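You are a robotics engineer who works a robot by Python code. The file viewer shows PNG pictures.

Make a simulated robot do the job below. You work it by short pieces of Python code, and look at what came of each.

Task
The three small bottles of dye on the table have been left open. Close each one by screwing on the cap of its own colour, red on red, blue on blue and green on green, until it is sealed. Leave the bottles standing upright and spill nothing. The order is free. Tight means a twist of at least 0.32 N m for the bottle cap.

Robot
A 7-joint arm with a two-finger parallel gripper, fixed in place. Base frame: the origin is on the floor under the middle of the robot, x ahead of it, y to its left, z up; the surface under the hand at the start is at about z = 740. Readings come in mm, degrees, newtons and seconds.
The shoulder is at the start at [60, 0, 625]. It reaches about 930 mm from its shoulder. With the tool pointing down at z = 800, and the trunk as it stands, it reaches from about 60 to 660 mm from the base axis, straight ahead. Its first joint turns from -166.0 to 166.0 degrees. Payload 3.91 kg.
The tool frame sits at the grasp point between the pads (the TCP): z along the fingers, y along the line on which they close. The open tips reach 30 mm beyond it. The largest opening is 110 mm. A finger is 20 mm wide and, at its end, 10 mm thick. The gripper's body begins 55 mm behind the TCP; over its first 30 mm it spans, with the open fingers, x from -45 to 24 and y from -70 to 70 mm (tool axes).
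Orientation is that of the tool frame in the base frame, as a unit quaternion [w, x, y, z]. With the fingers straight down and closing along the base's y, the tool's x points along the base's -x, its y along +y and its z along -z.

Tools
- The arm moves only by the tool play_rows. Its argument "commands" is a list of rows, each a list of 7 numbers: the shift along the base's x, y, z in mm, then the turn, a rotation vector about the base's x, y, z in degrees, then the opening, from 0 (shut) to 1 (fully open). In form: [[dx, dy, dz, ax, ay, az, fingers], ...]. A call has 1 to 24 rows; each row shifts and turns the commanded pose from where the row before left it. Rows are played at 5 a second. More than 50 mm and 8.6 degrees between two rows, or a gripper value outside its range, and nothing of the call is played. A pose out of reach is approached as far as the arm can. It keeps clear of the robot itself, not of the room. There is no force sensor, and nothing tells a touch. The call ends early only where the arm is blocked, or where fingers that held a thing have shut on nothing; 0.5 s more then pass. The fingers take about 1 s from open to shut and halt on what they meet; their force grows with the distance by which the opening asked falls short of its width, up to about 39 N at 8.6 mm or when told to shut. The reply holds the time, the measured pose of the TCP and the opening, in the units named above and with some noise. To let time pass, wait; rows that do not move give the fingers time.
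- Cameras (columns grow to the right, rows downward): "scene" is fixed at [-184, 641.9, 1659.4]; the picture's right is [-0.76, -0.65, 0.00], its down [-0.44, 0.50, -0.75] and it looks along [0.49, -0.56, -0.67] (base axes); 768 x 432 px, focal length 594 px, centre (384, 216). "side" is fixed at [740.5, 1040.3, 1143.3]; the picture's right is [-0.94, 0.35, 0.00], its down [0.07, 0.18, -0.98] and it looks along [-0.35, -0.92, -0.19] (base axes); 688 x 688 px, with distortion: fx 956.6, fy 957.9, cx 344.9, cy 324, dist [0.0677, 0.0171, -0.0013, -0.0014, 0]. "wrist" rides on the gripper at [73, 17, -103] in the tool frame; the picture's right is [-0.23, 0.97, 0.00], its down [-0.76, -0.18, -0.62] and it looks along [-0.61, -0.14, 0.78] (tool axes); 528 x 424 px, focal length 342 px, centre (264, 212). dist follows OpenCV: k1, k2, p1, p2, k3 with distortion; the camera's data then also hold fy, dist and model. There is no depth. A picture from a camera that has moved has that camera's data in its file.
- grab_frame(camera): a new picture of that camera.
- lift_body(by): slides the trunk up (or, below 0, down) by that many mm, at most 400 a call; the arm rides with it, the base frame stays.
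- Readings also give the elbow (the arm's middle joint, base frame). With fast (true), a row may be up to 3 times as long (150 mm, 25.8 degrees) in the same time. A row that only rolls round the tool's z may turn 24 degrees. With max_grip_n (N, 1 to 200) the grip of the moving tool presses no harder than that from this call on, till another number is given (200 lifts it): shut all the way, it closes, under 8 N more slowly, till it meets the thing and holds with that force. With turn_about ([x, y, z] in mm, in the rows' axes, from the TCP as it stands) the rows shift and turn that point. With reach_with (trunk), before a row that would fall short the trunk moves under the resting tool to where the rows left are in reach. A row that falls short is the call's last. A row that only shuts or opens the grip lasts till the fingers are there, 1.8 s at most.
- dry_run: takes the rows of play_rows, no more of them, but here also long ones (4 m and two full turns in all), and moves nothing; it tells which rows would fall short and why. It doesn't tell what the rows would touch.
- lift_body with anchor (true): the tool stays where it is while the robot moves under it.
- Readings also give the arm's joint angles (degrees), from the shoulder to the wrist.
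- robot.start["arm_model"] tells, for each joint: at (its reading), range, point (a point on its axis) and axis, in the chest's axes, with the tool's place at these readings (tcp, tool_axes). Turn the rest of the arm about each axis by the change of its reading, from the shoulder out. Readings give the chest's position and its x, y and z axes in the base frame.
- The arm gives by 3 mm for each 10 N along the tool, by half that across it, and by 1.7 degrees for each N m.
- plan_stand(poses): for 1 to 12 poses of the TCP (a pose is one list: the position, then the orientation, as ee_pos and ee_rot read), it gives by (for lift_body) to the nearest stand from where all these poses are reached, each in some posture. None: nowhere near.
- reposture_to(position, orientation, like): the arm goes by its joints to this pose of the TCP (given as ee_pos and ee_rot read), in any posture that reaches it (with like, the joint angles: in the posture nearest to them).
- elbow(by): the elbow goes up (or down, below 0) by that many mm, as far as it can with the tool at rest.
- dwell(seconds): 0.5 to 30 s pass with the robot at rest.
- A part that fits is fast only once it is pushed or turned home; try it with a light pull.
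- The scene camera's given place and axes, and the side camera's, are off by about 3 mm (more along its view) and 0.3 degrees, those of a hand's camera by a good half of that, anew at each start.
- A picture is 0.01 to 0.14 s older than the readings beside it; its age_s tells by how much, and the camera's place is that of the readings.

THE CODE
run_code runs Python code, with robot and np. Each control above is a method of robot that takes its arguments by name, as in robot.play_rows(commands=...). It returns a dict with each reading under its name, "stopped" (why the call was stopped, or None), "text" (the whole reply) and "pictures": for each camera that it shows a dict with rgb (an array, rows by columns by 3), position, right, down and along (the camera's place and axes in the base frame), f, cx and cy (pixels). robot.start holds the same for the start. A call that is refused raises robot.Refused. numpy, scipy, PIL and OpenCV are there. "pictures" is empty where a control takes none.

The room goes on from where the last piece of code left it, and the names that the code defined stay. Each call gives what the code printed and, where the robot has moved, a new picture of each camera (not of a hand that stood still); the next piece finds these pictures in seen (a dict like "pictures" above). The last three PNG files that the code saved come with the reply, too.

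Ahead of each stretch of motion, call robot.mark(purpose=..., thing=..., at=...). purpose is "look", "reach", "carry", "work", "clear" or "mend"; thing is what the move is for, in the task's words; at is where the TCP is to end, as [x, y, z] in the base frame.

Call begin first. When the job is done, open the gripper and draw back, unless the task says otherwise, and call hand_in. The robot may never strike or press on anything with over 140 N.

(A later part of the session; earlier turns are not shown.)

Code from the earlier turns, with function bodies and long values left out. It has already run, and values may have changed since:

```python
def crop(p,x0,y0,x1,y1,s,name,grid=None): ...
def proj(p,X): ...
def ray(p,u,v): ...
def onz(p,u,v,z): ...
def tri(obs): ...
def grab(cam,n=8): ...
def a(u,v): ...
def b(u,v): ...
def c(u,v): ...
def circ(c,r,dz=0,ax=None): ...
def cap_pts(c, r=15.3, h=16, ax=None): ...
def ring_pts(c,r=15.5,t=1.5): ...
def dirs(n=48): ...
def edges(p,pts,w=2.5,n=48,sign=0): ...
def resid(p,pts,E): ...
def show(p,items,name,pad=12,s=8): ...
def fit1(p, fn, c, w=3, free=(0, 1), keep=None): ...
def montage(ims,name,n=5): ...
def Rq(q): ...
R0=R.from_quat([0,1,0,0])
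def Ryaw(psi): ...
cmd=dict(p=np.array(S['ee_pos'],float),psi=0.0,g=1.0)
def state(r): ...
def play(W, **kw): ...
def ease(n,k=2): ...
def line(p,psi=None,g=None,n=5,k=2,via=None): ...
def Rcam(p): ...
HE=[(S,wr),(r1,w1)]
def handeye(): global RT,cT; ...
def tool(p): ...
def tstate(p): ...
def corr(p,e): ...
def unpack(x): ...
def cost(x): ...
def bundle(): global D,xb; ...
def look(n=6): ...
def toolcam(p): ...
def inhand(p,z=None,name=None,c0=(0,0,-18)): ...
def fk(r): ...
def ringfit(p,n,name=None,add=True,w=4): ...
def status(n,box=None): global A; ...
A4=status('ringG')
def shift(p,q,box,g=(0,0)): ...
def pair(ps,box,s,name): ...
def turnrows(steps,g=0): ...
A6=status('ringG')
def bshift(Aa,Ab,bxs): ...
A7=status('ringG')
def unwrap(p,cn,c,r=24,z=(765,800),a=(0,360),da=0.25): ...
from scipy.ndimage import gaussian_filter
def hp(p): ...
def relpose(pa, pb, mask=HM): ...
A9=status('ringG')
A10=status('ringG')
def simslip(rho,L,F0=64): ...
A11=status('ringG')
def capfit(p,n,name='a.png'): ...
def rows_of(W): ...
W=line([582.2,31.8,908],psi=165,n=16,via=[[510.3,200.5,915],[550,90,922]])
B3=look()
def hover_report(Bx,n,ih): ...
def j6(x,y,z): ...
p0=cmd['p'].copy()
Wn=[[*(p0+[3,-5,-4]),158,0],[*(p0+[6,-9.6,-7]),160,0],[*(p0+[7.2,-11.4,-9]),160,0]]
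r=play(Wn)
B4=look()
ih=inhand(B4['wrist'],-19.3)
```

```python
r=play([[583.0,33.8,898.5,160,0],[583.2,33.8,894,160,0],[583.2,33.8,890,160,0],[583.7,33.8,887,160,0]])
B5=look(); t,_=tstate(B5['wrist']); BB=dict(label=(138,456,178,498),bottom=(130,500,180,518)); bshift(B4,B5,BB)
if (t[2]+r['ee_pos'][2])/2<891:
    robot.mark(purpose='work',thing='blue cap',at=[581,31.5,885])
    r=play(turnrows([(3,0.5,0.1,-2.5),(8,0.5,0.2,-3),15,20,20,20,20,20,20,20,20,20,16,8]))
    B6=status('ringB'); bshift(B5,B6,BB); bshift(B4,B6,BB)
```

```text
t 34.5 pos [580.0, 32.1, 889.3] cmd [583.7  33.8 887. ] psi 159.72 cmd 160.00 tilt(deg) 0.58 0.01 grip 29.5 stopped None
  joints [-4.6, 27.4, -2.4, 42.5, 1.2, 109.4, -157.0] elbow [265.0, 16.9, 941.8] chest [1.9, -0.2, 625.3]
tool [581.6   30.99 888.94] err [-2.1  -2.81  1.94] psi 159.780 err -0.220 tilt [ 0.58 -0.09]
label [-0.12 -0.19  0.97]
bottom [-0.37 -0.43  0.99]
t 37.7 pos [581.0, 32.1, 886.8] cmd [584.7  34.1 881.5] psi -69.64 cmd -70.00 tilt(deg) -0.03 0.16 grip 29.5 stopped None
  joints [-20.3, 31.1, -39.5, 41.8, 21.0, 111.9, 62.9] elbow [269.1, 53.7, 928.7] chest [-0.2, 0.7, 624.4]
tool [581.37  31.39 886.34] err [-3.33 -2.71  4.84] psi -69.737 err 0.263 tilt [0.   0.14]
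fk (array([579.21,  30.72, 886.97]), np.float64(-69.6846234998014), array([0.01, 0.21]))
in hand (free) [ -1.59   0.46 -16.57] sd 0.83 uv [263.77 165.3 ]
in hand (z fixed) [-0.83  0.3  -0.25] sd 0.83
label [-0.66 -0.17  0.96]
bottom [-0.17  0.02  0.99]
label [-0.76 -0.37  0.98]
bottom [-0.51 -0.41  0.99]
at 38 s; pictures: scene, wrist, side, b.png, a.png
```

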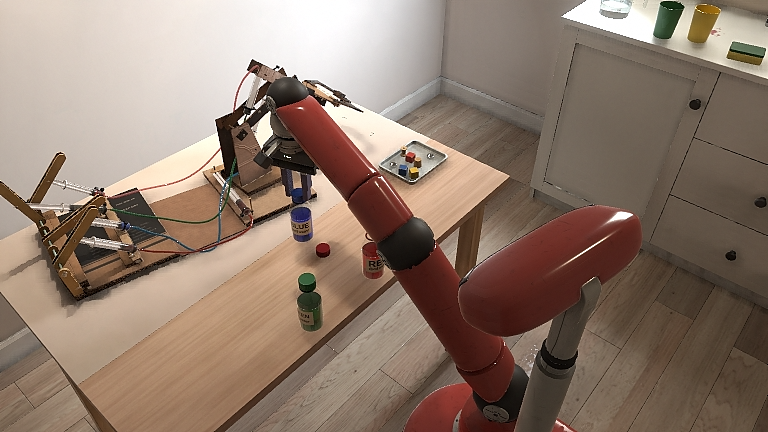

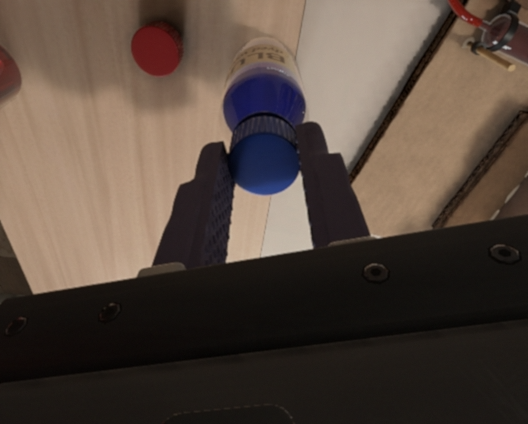

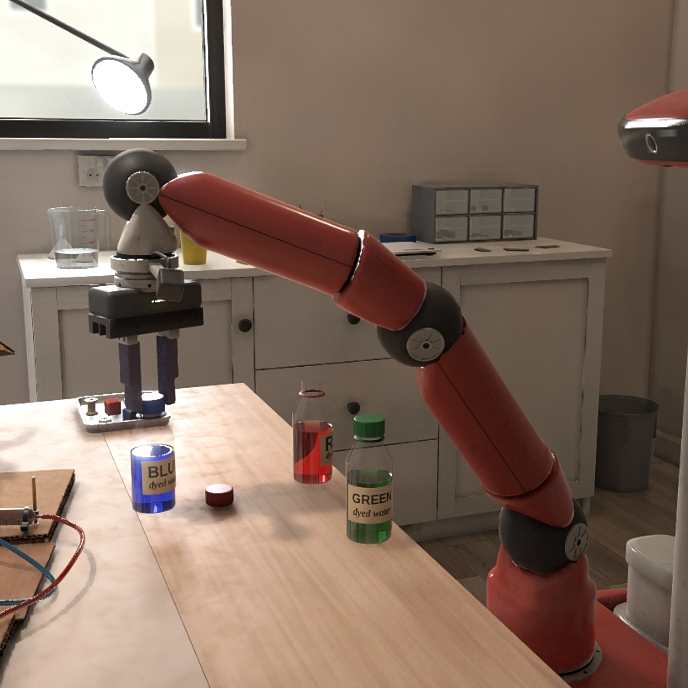

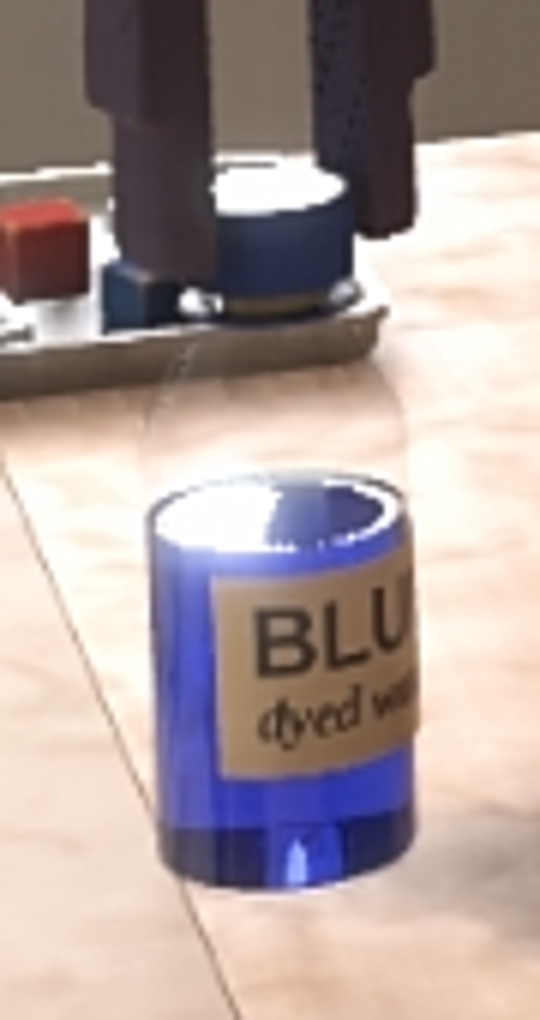

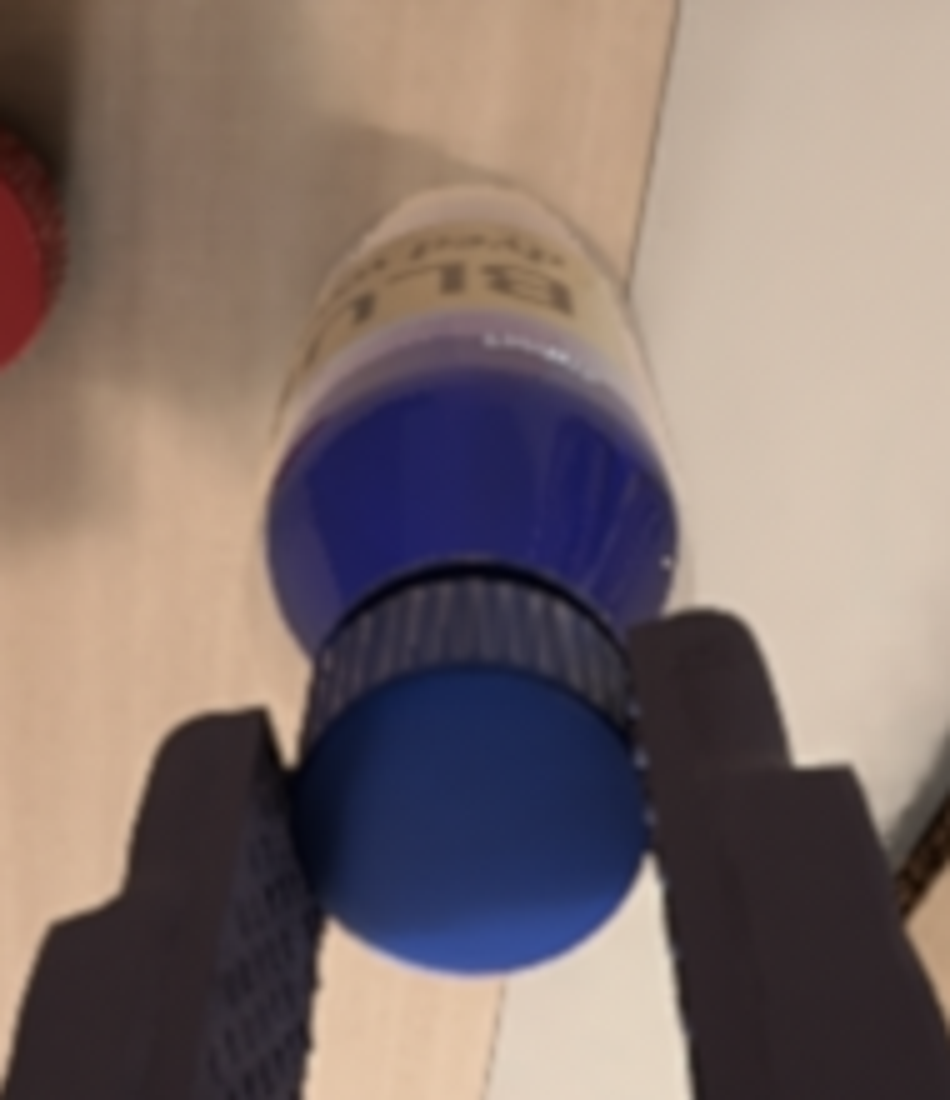

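```python
r=play(turnrows([(3,0.9,0.1,-3),(5,1.2,0.1,-4.2),(5,1.2,0.1,-4.2),(5,1.0,0.1,-3.6),4,4,3,3,1.5,0.5]))
B7=status('ringB'); bshift(B6,B7,BB); bshift(B4,B7,BB); print(r['chest axes']); relpose(B6['wrist'],B7['wrist'])
def labelturn(pa,pb,ca,cb=None):
    cb=ca if cb is None else cb
    az=np.degrees(np.arctan2(1040-ca[1],740-ca[0])); 
    ua=unwrap(pa,'side',ca,24.3,(760,795),(az-65,az+65)).mean(2); ub=unwrap(pb,'side',cb,24.3,(760,795),(az-65,az+65)).mean(2)
    ua-=gaussian_filter(ua,12); ub-=gaussian_filter(ub,12); best=(-1,0)
    for k in range(-20,300):
        for dv in range(-6,7,2):
            a_=ua[8:-8,max(k,0):ua.shape[1]+min(k,0)]; b_=ub[8+dv:ub.shape[0]-8+dv,max(-k,0):ub.shape[1]-max(k,0)]
            c_=np.corrcoef(a_.ravel(),b_.ravel())[0,1]
            if c_>best[0]: best=(round(c_,3),k*.25,dv)
    return best
print('blue bottle turned cw',labelturn(B6['side'],B7['side'],D['ringB']+[.4,-1,0]))
print('green',[labelturn(A4['side'],x['side'],D['ringG']+[-.5,-2,0]) for x in (A6,A7,A9,A10,A11)])
print('cap ribs',shift(B6['wrist'],B7['wrist'],(245,119,283,132)))
```

```text
t 39.9 pos [581.4, 31.9, 885.4] cmd [589.   34.5 866.5] psi -103.55 cmd -104.00 tilt(deg) 0.75 0.16 grip 29.5 stopped None
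  joints [-23.7, 32.3, -47.9, 43.0, 25.7, 111.4, 94.3] elbow [271.6, 63.3, 931.1] chest [-1.2, 1.6, 624.6]
tool [579.29  31.03 884.76] err [-9.71 -3.47 18.26] psi -103.454 err 0.546 tilt [0.72 0.22]
fk (array([579.78,  31.21, 885.81]), np.float64(-103.51972420311935), array([0.8 , 0.24]))
in hand (free) [  0.43  -0.13 -19.19] sd 0.65 uv [263.47 166.47]
in hand (z fixed) [-0.21  0.02  0.56] sd 0.65
label [-0.18  0.17  0.97]
bottom [ 0.02 -0.01  1.  ]
label [-0.9  -0.29  0.96]
bottom [-0.5  -0.4   0.99]
[[1.0, 0.0, 0.0023], [0.0, 1.0, -0.0015], [-0.0023, 0.0015, 1.0]]
rel [0.783, -0.802, -1.516, 0.278, -0.155, -34.056] n 4398 res/sig 0.71
blue bottle turned cw (np.float64(0.924), 1.25, 0)
green [(np.float64(0.864), 21.5, -2), (np.float64(0.862), 38.5, -2), (np.float64(0.891), 46.75, 0), (np.float64(0.875), 51.5, 2), (np.float64(0.861), 52.75, 0)]
cap ribs [-0.19  0.29  0.95]
at 40 s; pictures: scene, wrist, side, b.png, a.png
```

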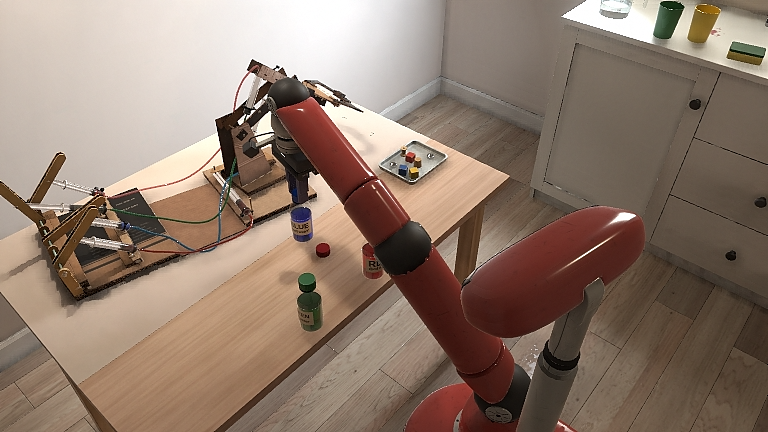

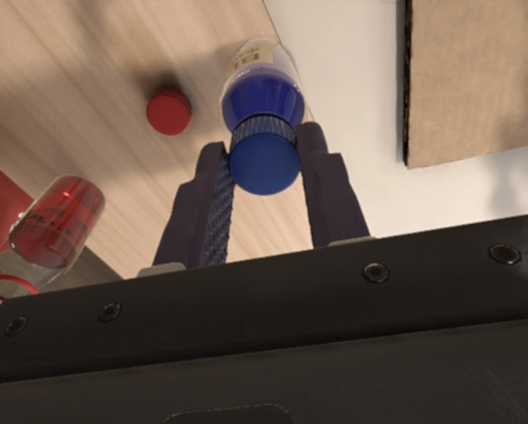

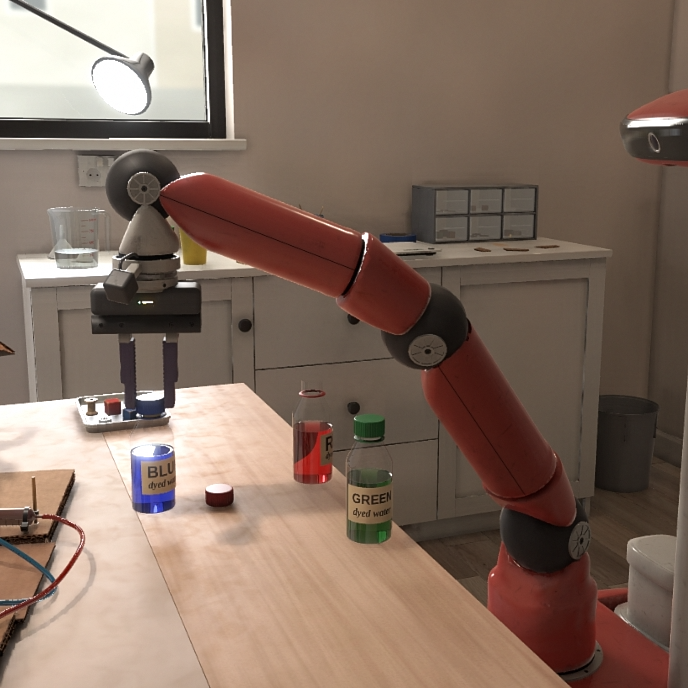

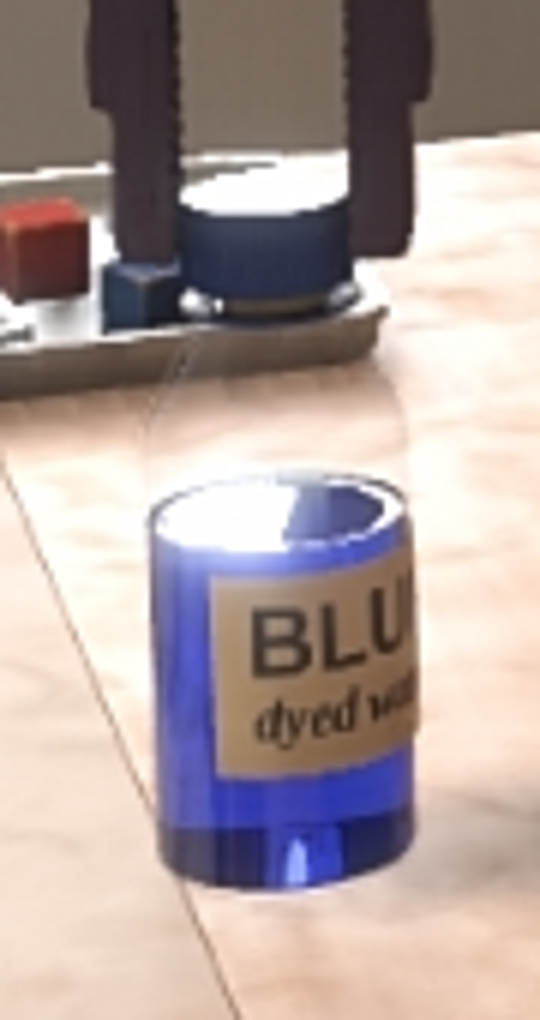

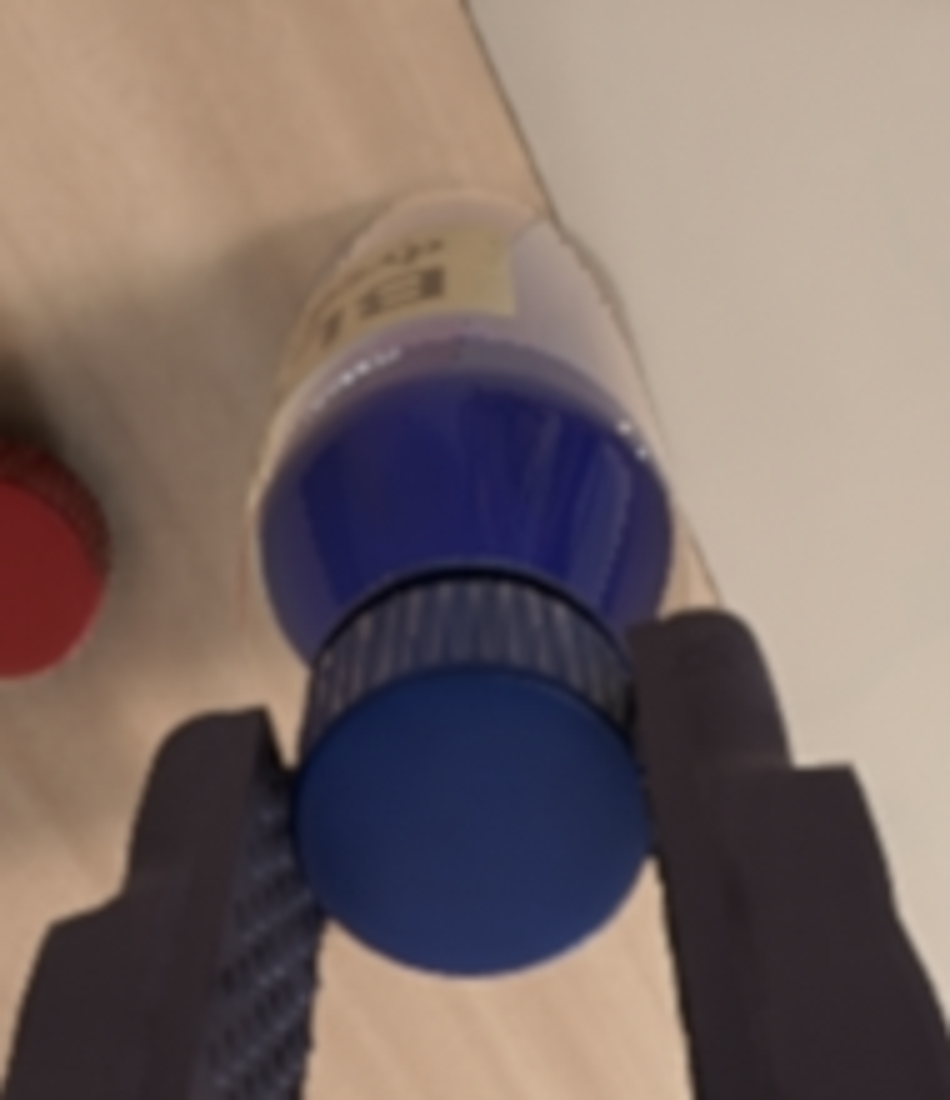

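```python
r=play(turnrows([(1,0.6,0.1,-2.2),3,3,3,1.5,0.5]))
B8=status('ringB'); bshift(B7,B8,BB); print(r['chest axes']); relpose(B7['wrist'],B8['wrist'])
print('blue bottle turned cw',labelturn(B7['side'],B8['side'],D['ringB']+[.4,-1,0]))
print('cap ribs',shift(B7['wrist'],B8['wrist'],(245,119,283,132)))
```

```text
t 41.4 pos [581.3, 31.0, 884.1] cmd [589.6  34.6 864.3] psi -115.32 cmd -116.00 tilt(deg) 0.99 0.36 grip 29.4 stopped None
  joints [-24.6, 32.5, -49.8, 43.6, 26.8, 111.0, 105.6] elbow [273.7, 67.6, 928.2] chest [-1.3, 1.6, 624.6]
tool [581.55  29.83 884.29] err [-8.05 -4.77 19.99] psi -115.295 err 0.705 tilt [1.03 0.32]
fk (array([580.41,  31.54, 884.69]), np.float64(-115.35572758968972), array([1.1 , 0.35]))
in hand (free) [  0.72   0.09 -18.5 ] sd 0.76 uv [264.13 167.82]
in hand (z fixed) [0.44 0.15 0.35] sd 0.76
label [-0.43  0.19  0.96]
bottom [-0.06 -0.    1.  ]
[[1.0, 0.0, 0.0025], [0.0, 1.0, -0.0014], [-0.0025, 0.0014, 1.0]]
rel [0.369, 0.331, -1.114, 0.277, -0.14, -11.83] n 8734 res/sig 0.65
blue bottle turned cw (np.float64(0.94), 2.5, 0)
cap ribs [-0.9   0.89  0.87]
at 41 s; pictures: scene, wrist, side, b.png, a.png
```

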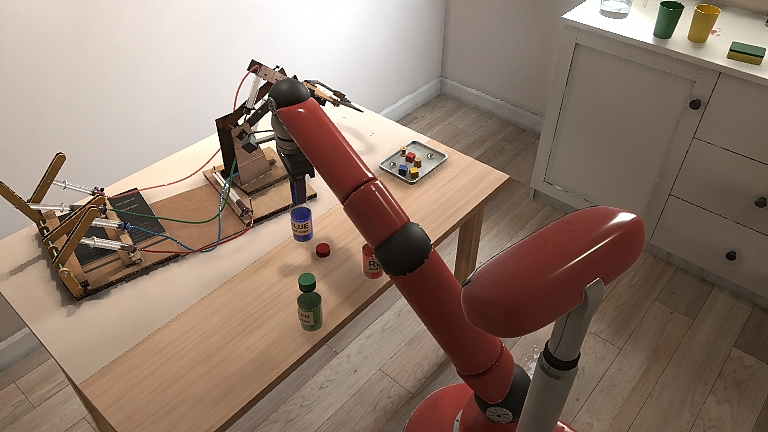

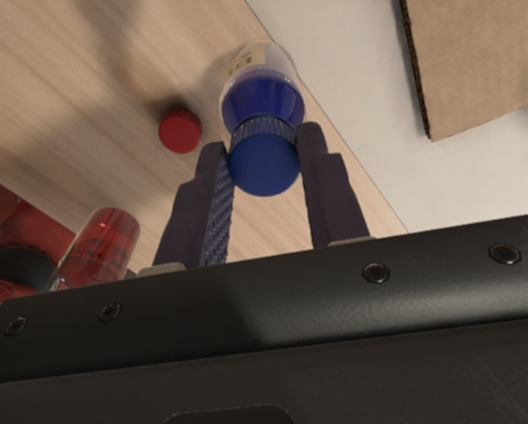

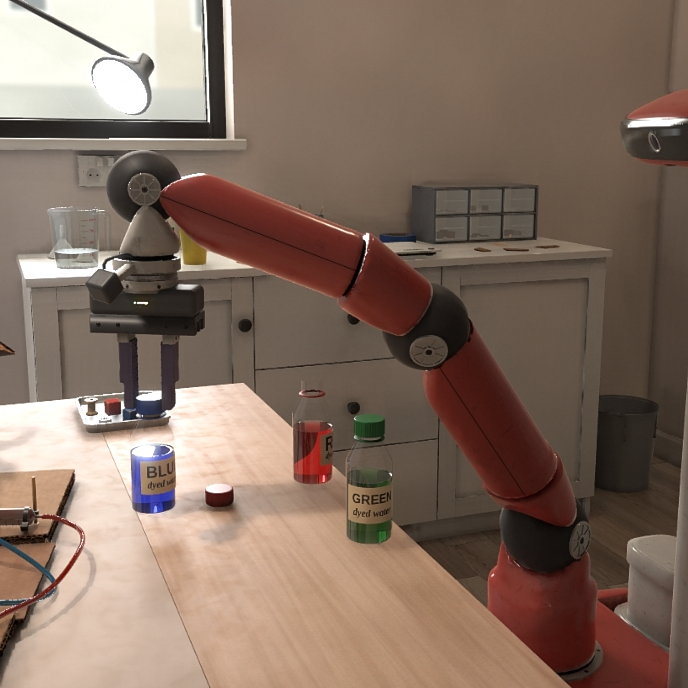

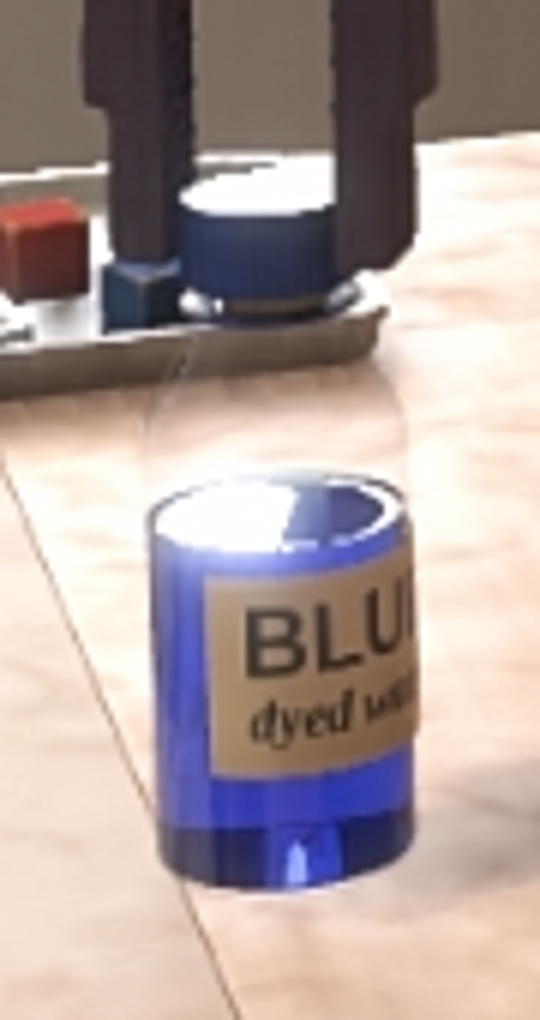

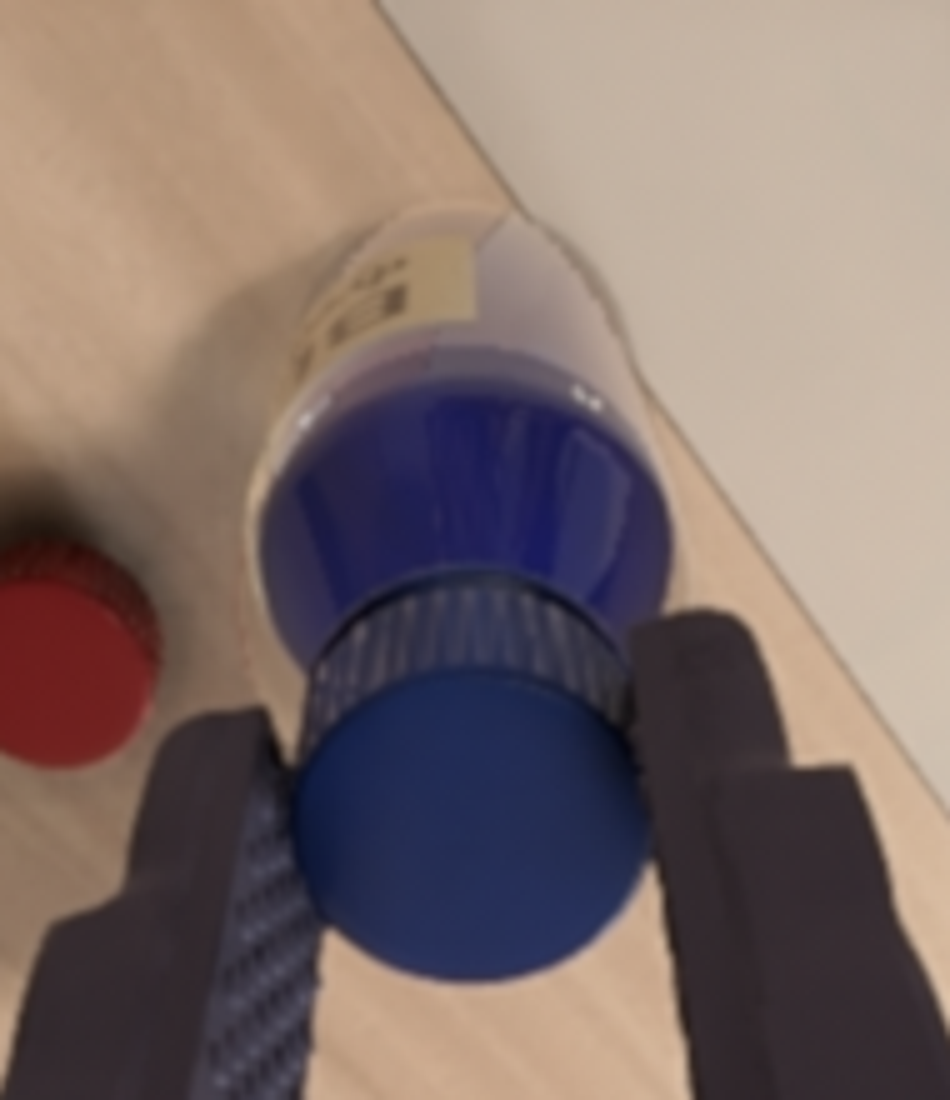

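```python
r=play(turnrows([1.5,3,3,2,0.5]))
B9=status('ringB'); bshift(B8,B9,BB); print(r['chest axes']); relpose(B8['wrist'],B9['wrist'])
print('blue bottle turned cw',labelturn(B8['side'],B9['side'],D['ringB']+[.4,-1,0]),labelturn(B5['side'],B9['side'],D['ringB']+[.4,-1,0]))
print('cap ribs',shift(B8['wrist'],B9['wrist'],(245,119,283,132)),'label',shift(B8['wrist'],B9['wrist'],(240,45,272,68)))
```

```text
t 42.7 pos [581.5, 31.0, 884.2] cmd [589.6  34.6 864.3] psi -125.22 cmd -126.00 tilt(deg) 1.07 0.17 grip 29.4 stopped None
  joints [-25.3, 32.7, -51.4, 43.9, 27.5, 111.0, 115.0] elbow [274.7, 69.0, 930.9] chest [-1.1, 1.5, 624.6]
tool [580.82  30.95 884.72] err [-8.78 -3.65 20.42] psi -125.151 err 0.849 tilt [1.08 0.2 ]
fk (array([580.31,  31.01, 884.36]), np.float64(-125.27307553235498), array([1.13, 0.22]))
in hand (free) [ -0.03   0.58 -17.14] sd 0.78 uv [264.91 167.77]
in hand (z fixed) [ 0.43  0.48 -0.07] sd 0.78
label [-0.27 -0.27  0.86]
bottom [-0.23 -0.29  0.99]
[[1.0, -0.0001, 0.0023], [0.0001, 1.0, -0.0012], [-0.0023, 0.0012, 1.0]]
rel [-0.109, -0.631, 0.051, 0.238, 0.002, -9.807] n 10972 res/sig 0.66
blue bottle turned cw (np.float64(0.884), 7.75, -2) (np.float64(0.896), 13.5, -2)
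cap ribs [-0.01  0.2   0.53] label [-0.68  1.19  0.92]
at 43 s; pictures: scene, wrist, side, b.png, a.png
```

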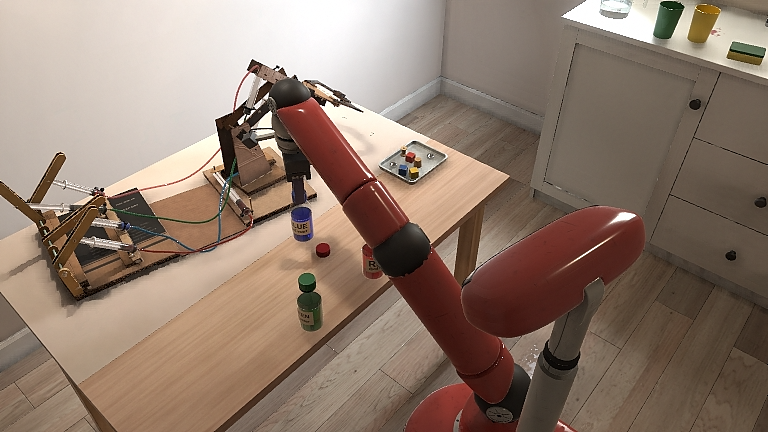

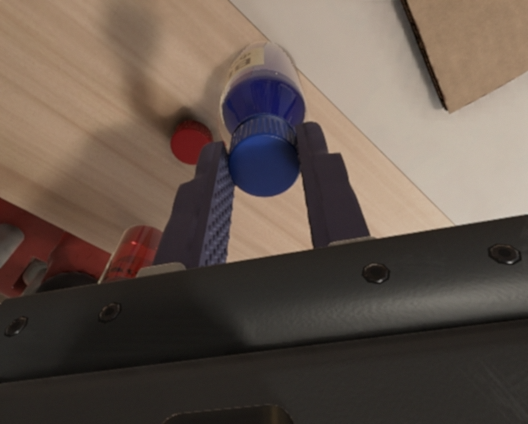

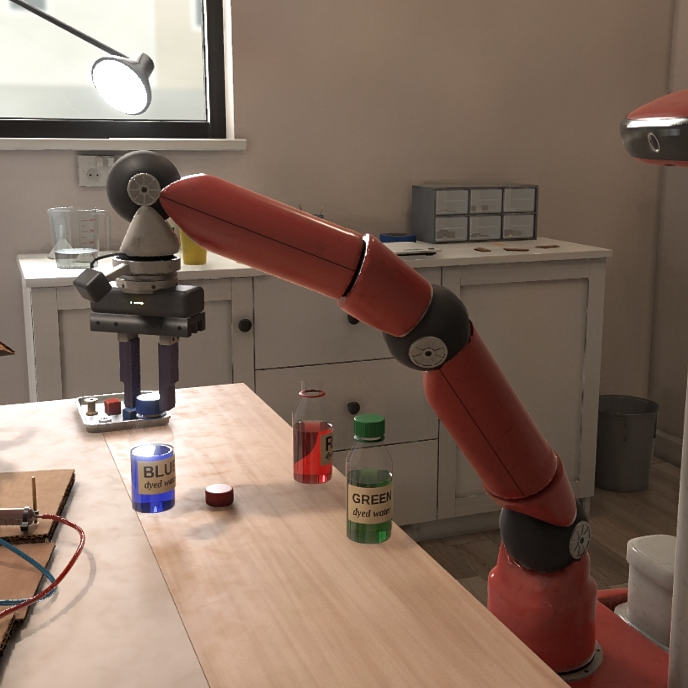

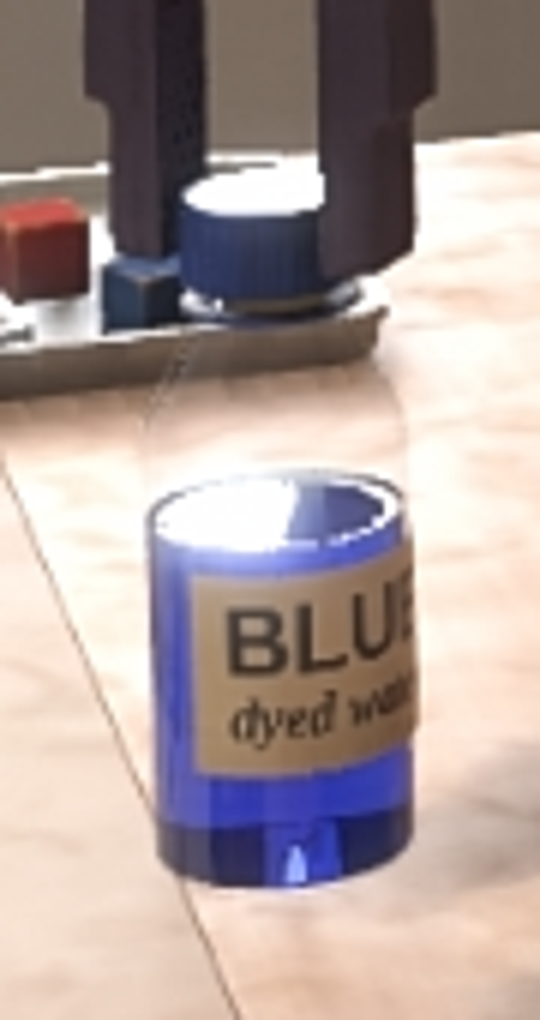

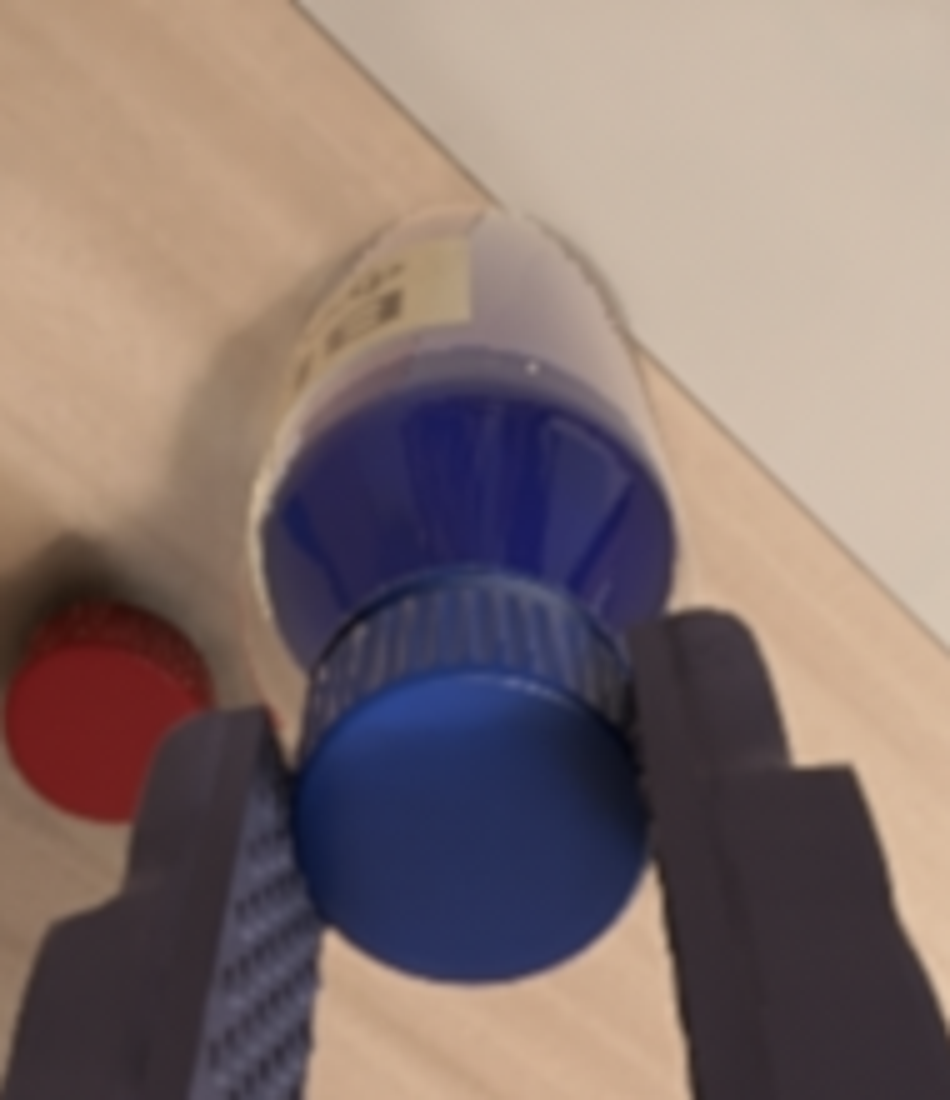

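```python
robot.mark(purpose='clear',thing='blue cap',at=[575,33,903])
r=play(line([582.8,32.8,884.6],n=3,k=1)+[[582.8,32.8,884.6,cmd['psi'],0.48]])
B10=status('ringB'); relpose(B9['wrist'],B10['wrist']); bshift(B9,B10,BB)
print('cap ribs',shift(B9['wrist'],B10['wrist'],(245,120,283,133)),'label',shift(B9['wrist'],B10['wrist'],(240,45,272,68)))
xs=[582,578,570,560,550,541,533,526,520,516,513,511.5,511,510.8,510.8,510.8,510.8,510.8,510.8]
zs=[893,902,908,911,912,912,911,909,906,902,897,891,884,875,863,846,823,800,787]
dp=[0,2,8,15,21,22,22,22,22,22,22,22,22,22,17,8,3,0,0]
W=[[x,32.8+(582.8-x)/72*7.4,z,cmd['psi']+d,np.interp(x,[515,560],[0.44,0.48])] for x,z,d in zip(xs,zs,np.cumsum(dp))]
print(W[-1]); print(robot.dry_run(commands=rows_of(W))['text'])
```

```text
t 43.7 pos [581.3, 30.9, 884.1] cmd [582.8  32.8 884.6] psi -126.25 cmd -126.00 tilt(deg) 0.31 0.41 grip 53.2 stopped None
  joints [-25.1, 32.3, -51.3, 43.8, 27.6, 112.0, 116.0] elbow [272.6, 66.4, 929.7] chest [2.3, 1.1, 625.0]
tool [580.36  30.78 885.17] err [-2.44 -2.02  0.57] psi -126.194 err -0.194 tilt [0.22 0.53]
fk (array([580.11,  29.9 , 885.6 ]), np.float64(-126.30594407998731), array([0.31, 0.66]))
in hand (free) [  0.57   1.1  -18.3 ] sd 0.33 uv [266.47 167.3 ]
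in hand (z fixed) [0.41 1.14 0.29] sd 0.33
rel [-0.341, -0.36, -0.385, 0.352, 0.835, -1.13] n 13737 res/sig 2.68
label [-0.25 -0.1   0.98]
bottom [ 0.03 -0.15  1.  ]
cap ribs [ 1.97 -1.26  0.96] label [ 2.61 -1.7   0.99]
[510.8, 40.19999999999999, 787, np.float64(146.0), np.float64(0.44)]
every row is in reach
at 44 s; pictures: scene, wrist, side, b.png, a.png
```

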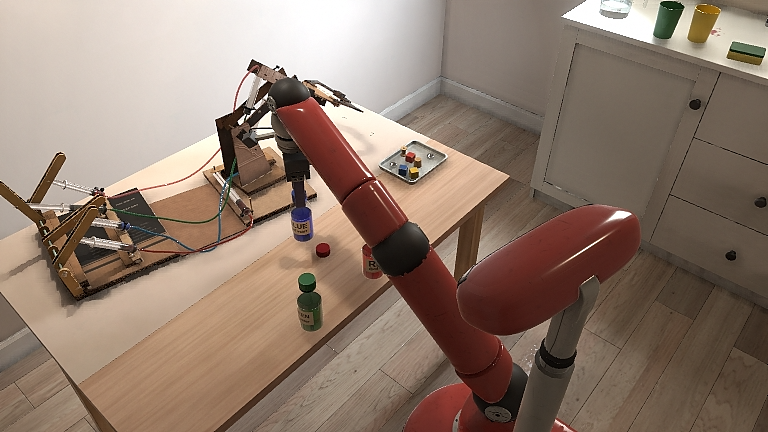

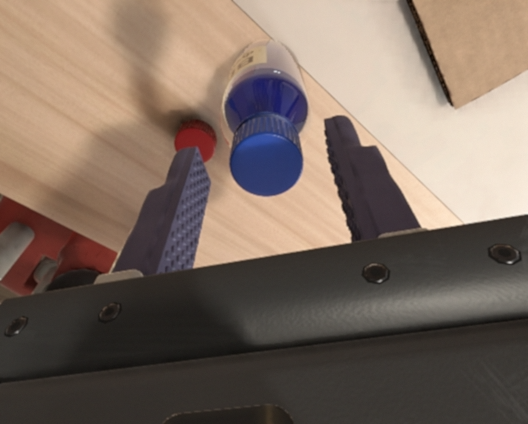

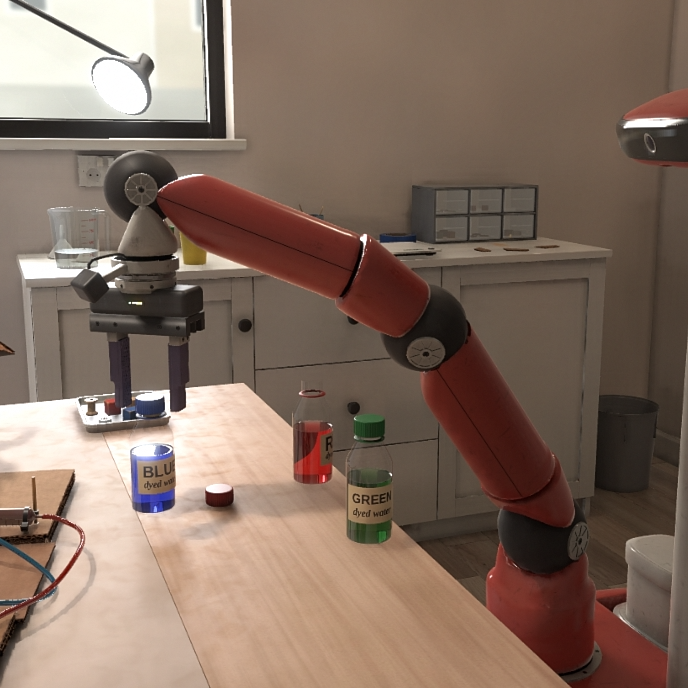

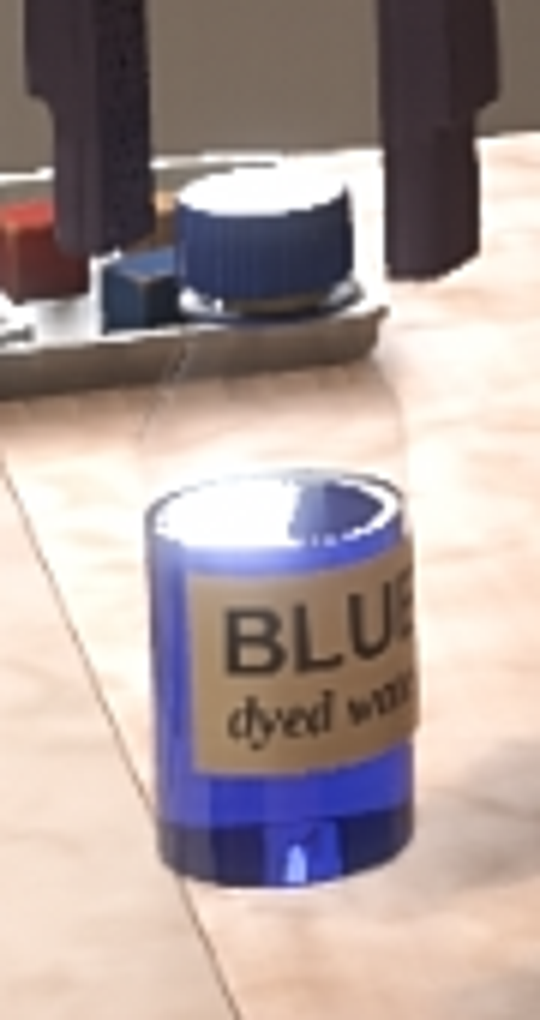

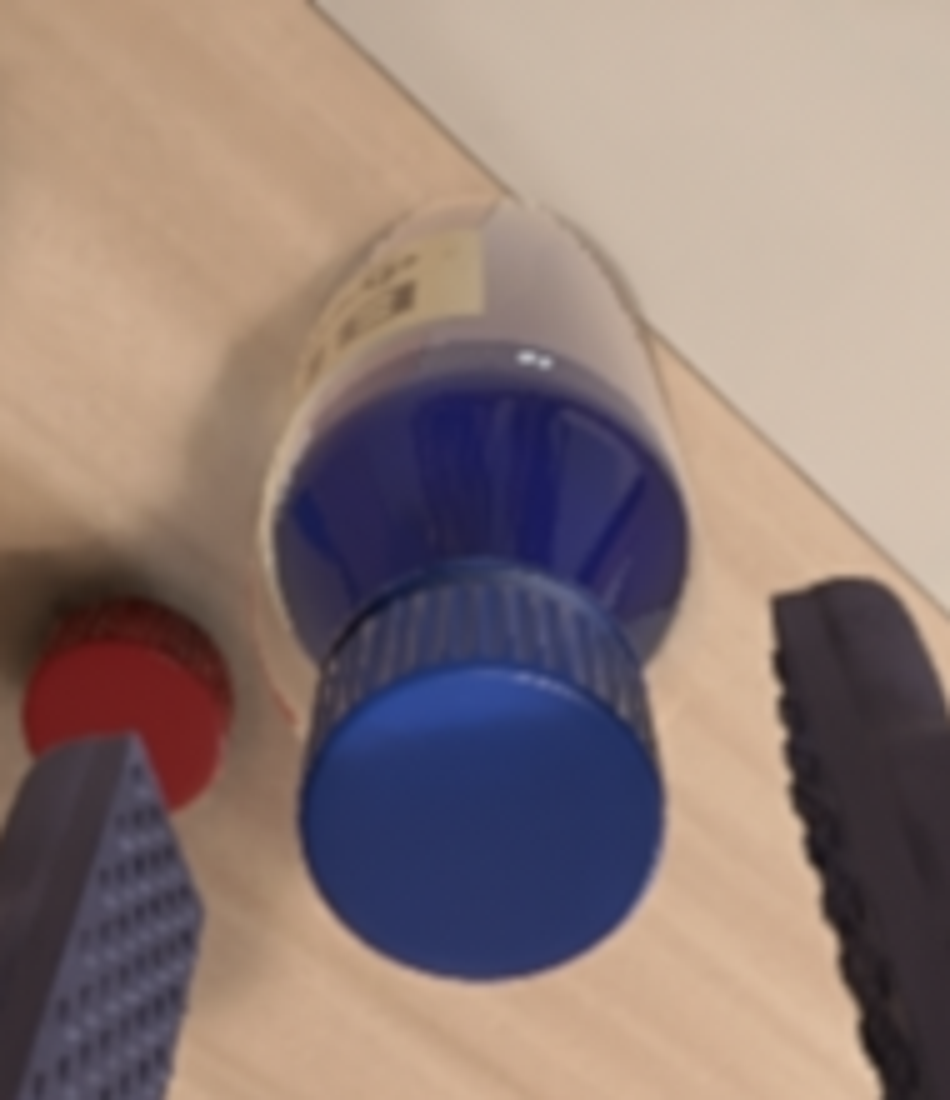

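```python
robot.mark(purpose='reach',thing='red cap',at=[510,39,774.5])
xs=[581.5,577,568,558,548,539,531,524,519,515,512.5,511.3,511,511,511,511,511,511,511]
zs=[892,901,907,910,911,911,910,908,905,901,896,890,883,874,862,845,823,800,787]
W=[[x,32.8+(582.8-x)/72*7.8,z,cmd['psi']+d,np.interp(x,[515,560],[0.44,0.48])] for x,z,d in zip(xs,zs,np.cumsum(dp))]
r=play(W,fast=True); print([l for l in r['text'].split('\n') if 'reach' in l or 'allow' in l])
C1=look(); HE.append((r,C1['wrist'])); handeye(); tstate(C1['wrist']); print(fk(r)); bshift(B10,C1,BB)
capfit(C1['wrist'],'capR')
crop(C1['side'],110,330,350,530,5,'b.png')
```

```text
t 48.0 pos [509.0, 38.2, 785.1] cmd [511.    40.58 787.  ] psi 146.17 cmd 146.00 tilt(deg) 0.19 -0.18 grip 47.6 stopped None
  joints [-10.2, 9.6, -6.4, 86.1, 1.0, 84.0, -142.4] elbow [157.5, 13.2, 987.9] chest [1.8, 0.9, 625.3]
["joints allow a turn about the tool's z of: [320.0, -30.0]"]
tool [508.46  37.87 786.05] err [-2.54 -2.7  -0.95] psi 146.170 err 0.170 tilt [ 0.23 -0.23]
(array([508.17,  37.3 , 786.97]), np.float64(146.18825871418707), array([ 0.33, -0.07]))
label [ 0.06 -0.01  1.  ]
bottom [-0.01  0.02  1.  ]
cap free [509.69  40.16 755.52] rel [  1.23   2.29 -30.53] sd 0.35 | z fixed [509.85  39.98   0.42] rel [1.39 2.1 ]
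at 48 s; pictures: scene, wrist, side, a.png, b.png
```

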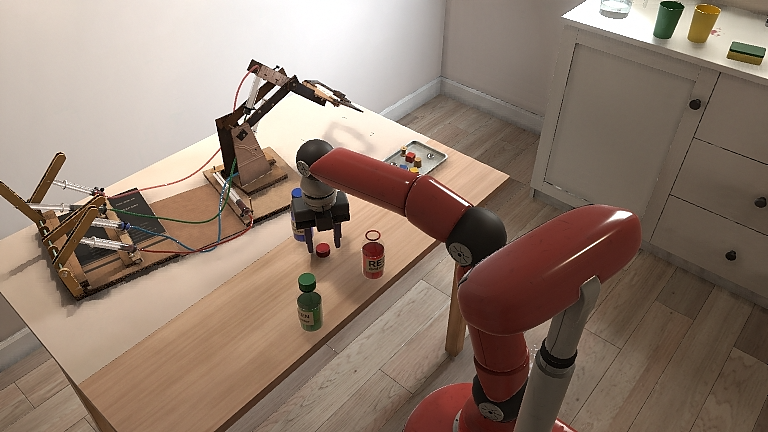

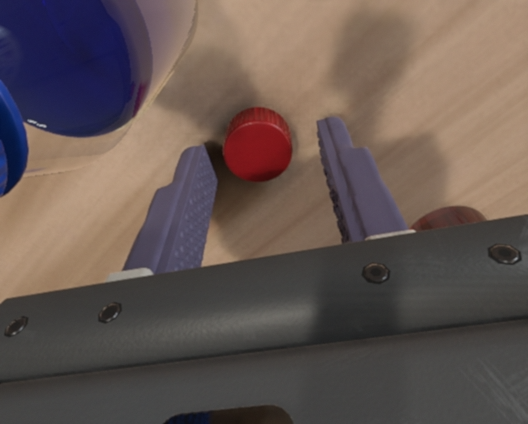

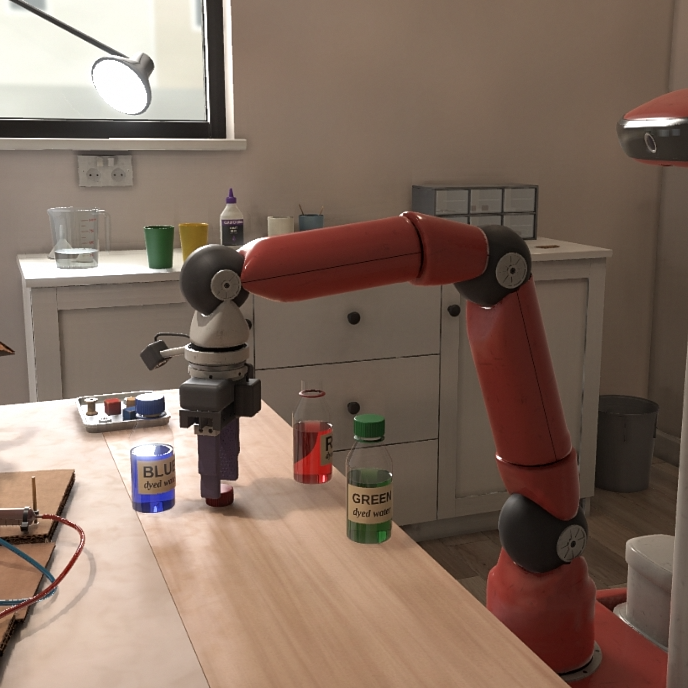

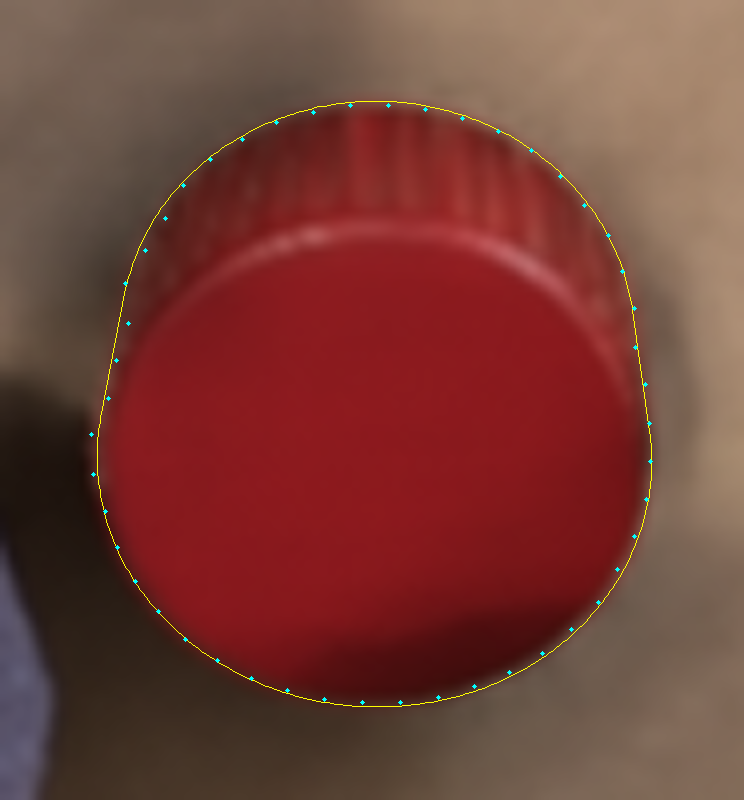

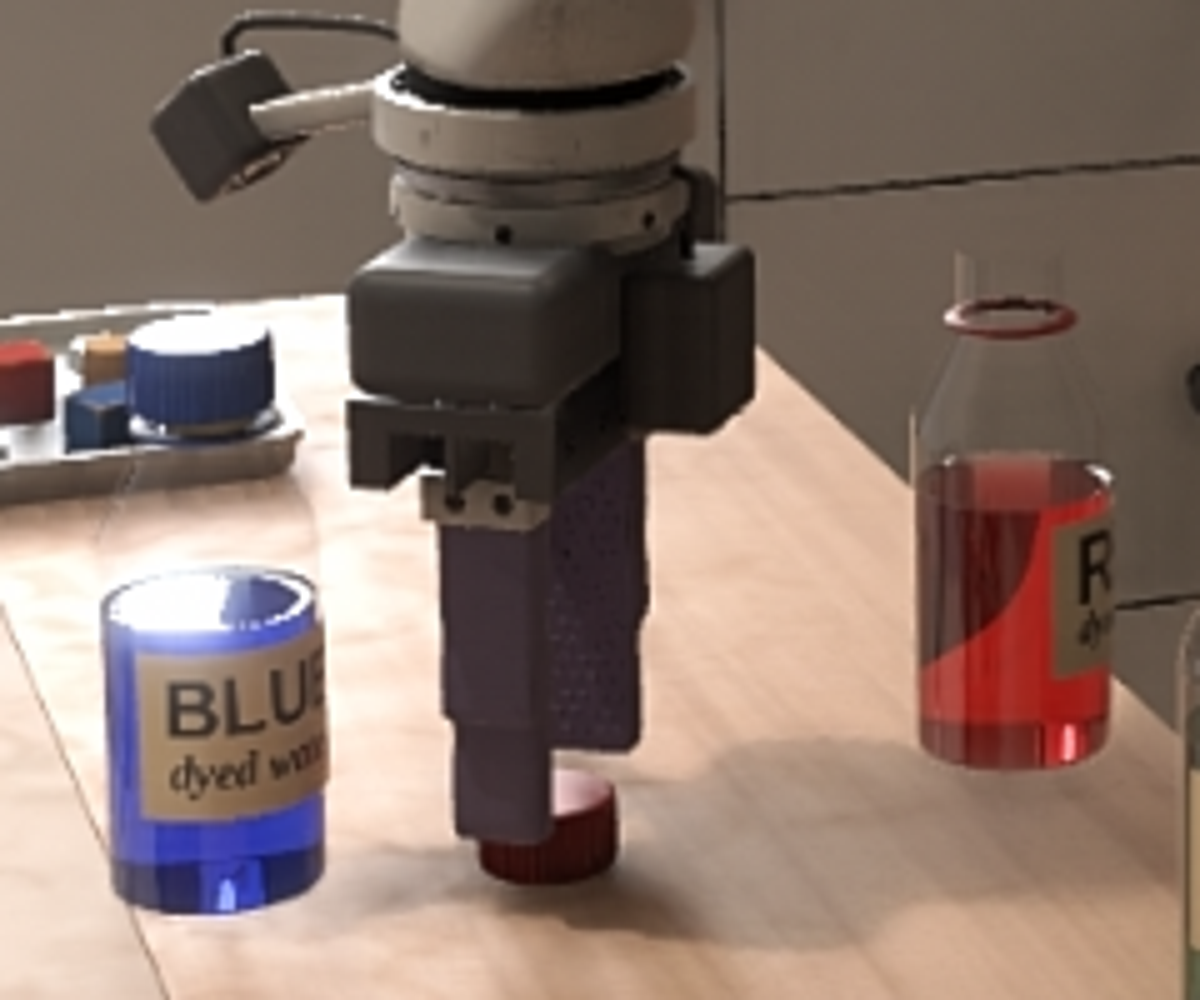

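```python
r=play(line([512.2,42.5,775.3],g=0.41,n=2,k=0)+[[512.2,42.5,775.3,146,0]])
C2=look(); HE.append((r,C2['wrist'])); handeye(); tstate(C2['wrist']); ih=inhand(C2['wrist'],-18.5)
if 28<r['grip_width']<31 and abs(ih[0])<2:
    robot.mark(purpose='carry',thing='red cap',at=[390.4,9.8,888])
    W=line([392.3,12.2,906],psi=158,n=10,via=[[512.2,42.5,900],[470,32,925]])
    print(np.array(W)[:,:4].round(0).tolist())
    r=play(W); print([l for l in r['text'].split('\n') if 'reach' in l or 'allow' in l])
    C3=look(); HE.append((r,C3['wrist'])); handeye(); tstate(C3['wrist']); print(fk(r))
    ringfit(C3['wrist'],'ringR','a.png',add=False); ih=inhand(C3['wrist'],-18.5); hover_report(C3,'ringR',ih)
```

```text
t 49.5 pos [510.8, 38.3, 774.8] cmd [512.2  42.5 775.3] psi 146.03 cmd 146.00 tilt(deg) 0.51 0.09 grip 29.1 stopped None
  joints [-10.2, 9.8, -6.3, 87.7, 1.1, 81.9, -142.3] elbow [158.7, 9.4, 990.2] chest [0.0, 0.4, 624.5]
tool [510.2   38.98 775.46] err [-2.   -3.52  0.16] psi 146.097 err 0.097 tilt [0.47 0.04]
in hand (free) [  1.48  -0.03 -20.24] sd 0.11 uv [264.16 167.03]
in hand (z fixed) [0.53 0.18 0.73] sd 0.11
[[512.0, 42.0, 790.0, 146.0], [510.0, 42.0, 817.0, 148.0], [504.0, 41.0, 851.0, 149.0], [495.0, 38.0, 876.0, 150.0], [481.0, 35.0, 895.0, 152.0], [464.0, 30.0, 906.0, 154.0], [444.0, 25.0, 911.0, 155.0], [420.0, 19.0, 911.0, 156.0], [402.0, 15.0, 908.0, 158.0], [392.0, 12.0, 906.0, 158.0]]
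t 52.0 pos [389.8, 11.2, 905.7] cmd [392.3  12.2 906. ] psi 157.85 cmd 158.00 tilt(deg) 0.72 0.09 grip 29.1 stopped None
  joints [-8.0, -6.3, -5.4, 84.3, -0.5, 101.3, -155.4] elbow [56.3, -1.2, 1003.0] chest [-0.5, 0.3, 624.5]
["joints allow a turn about the tool's z of: [330.0, -20.0]"]
tool [390.34  10.9  905.83] err [-1.96 -1.3  -0.17] psi 157.815 err -0.185 tilt [0.61 0.18]
(array([388.  ,  10.21, 905.04]), np.float64(157.92395501668608), array([0.68, 0.12]))
ring [390.27  10.38   0.22] sd 0.24 25
in hand (free) [  0.98   0.14 -19.52] sd 0.34 uv [264.33 166.89]
in hand (z fixed) [0.43 0.27 0.51] sd 0.35
cap top [390.04  10.88 887.33] ring [390.37   9.81 846.04]
at 52 s; pictures: scene, wrist, side, a.png, b.png
```

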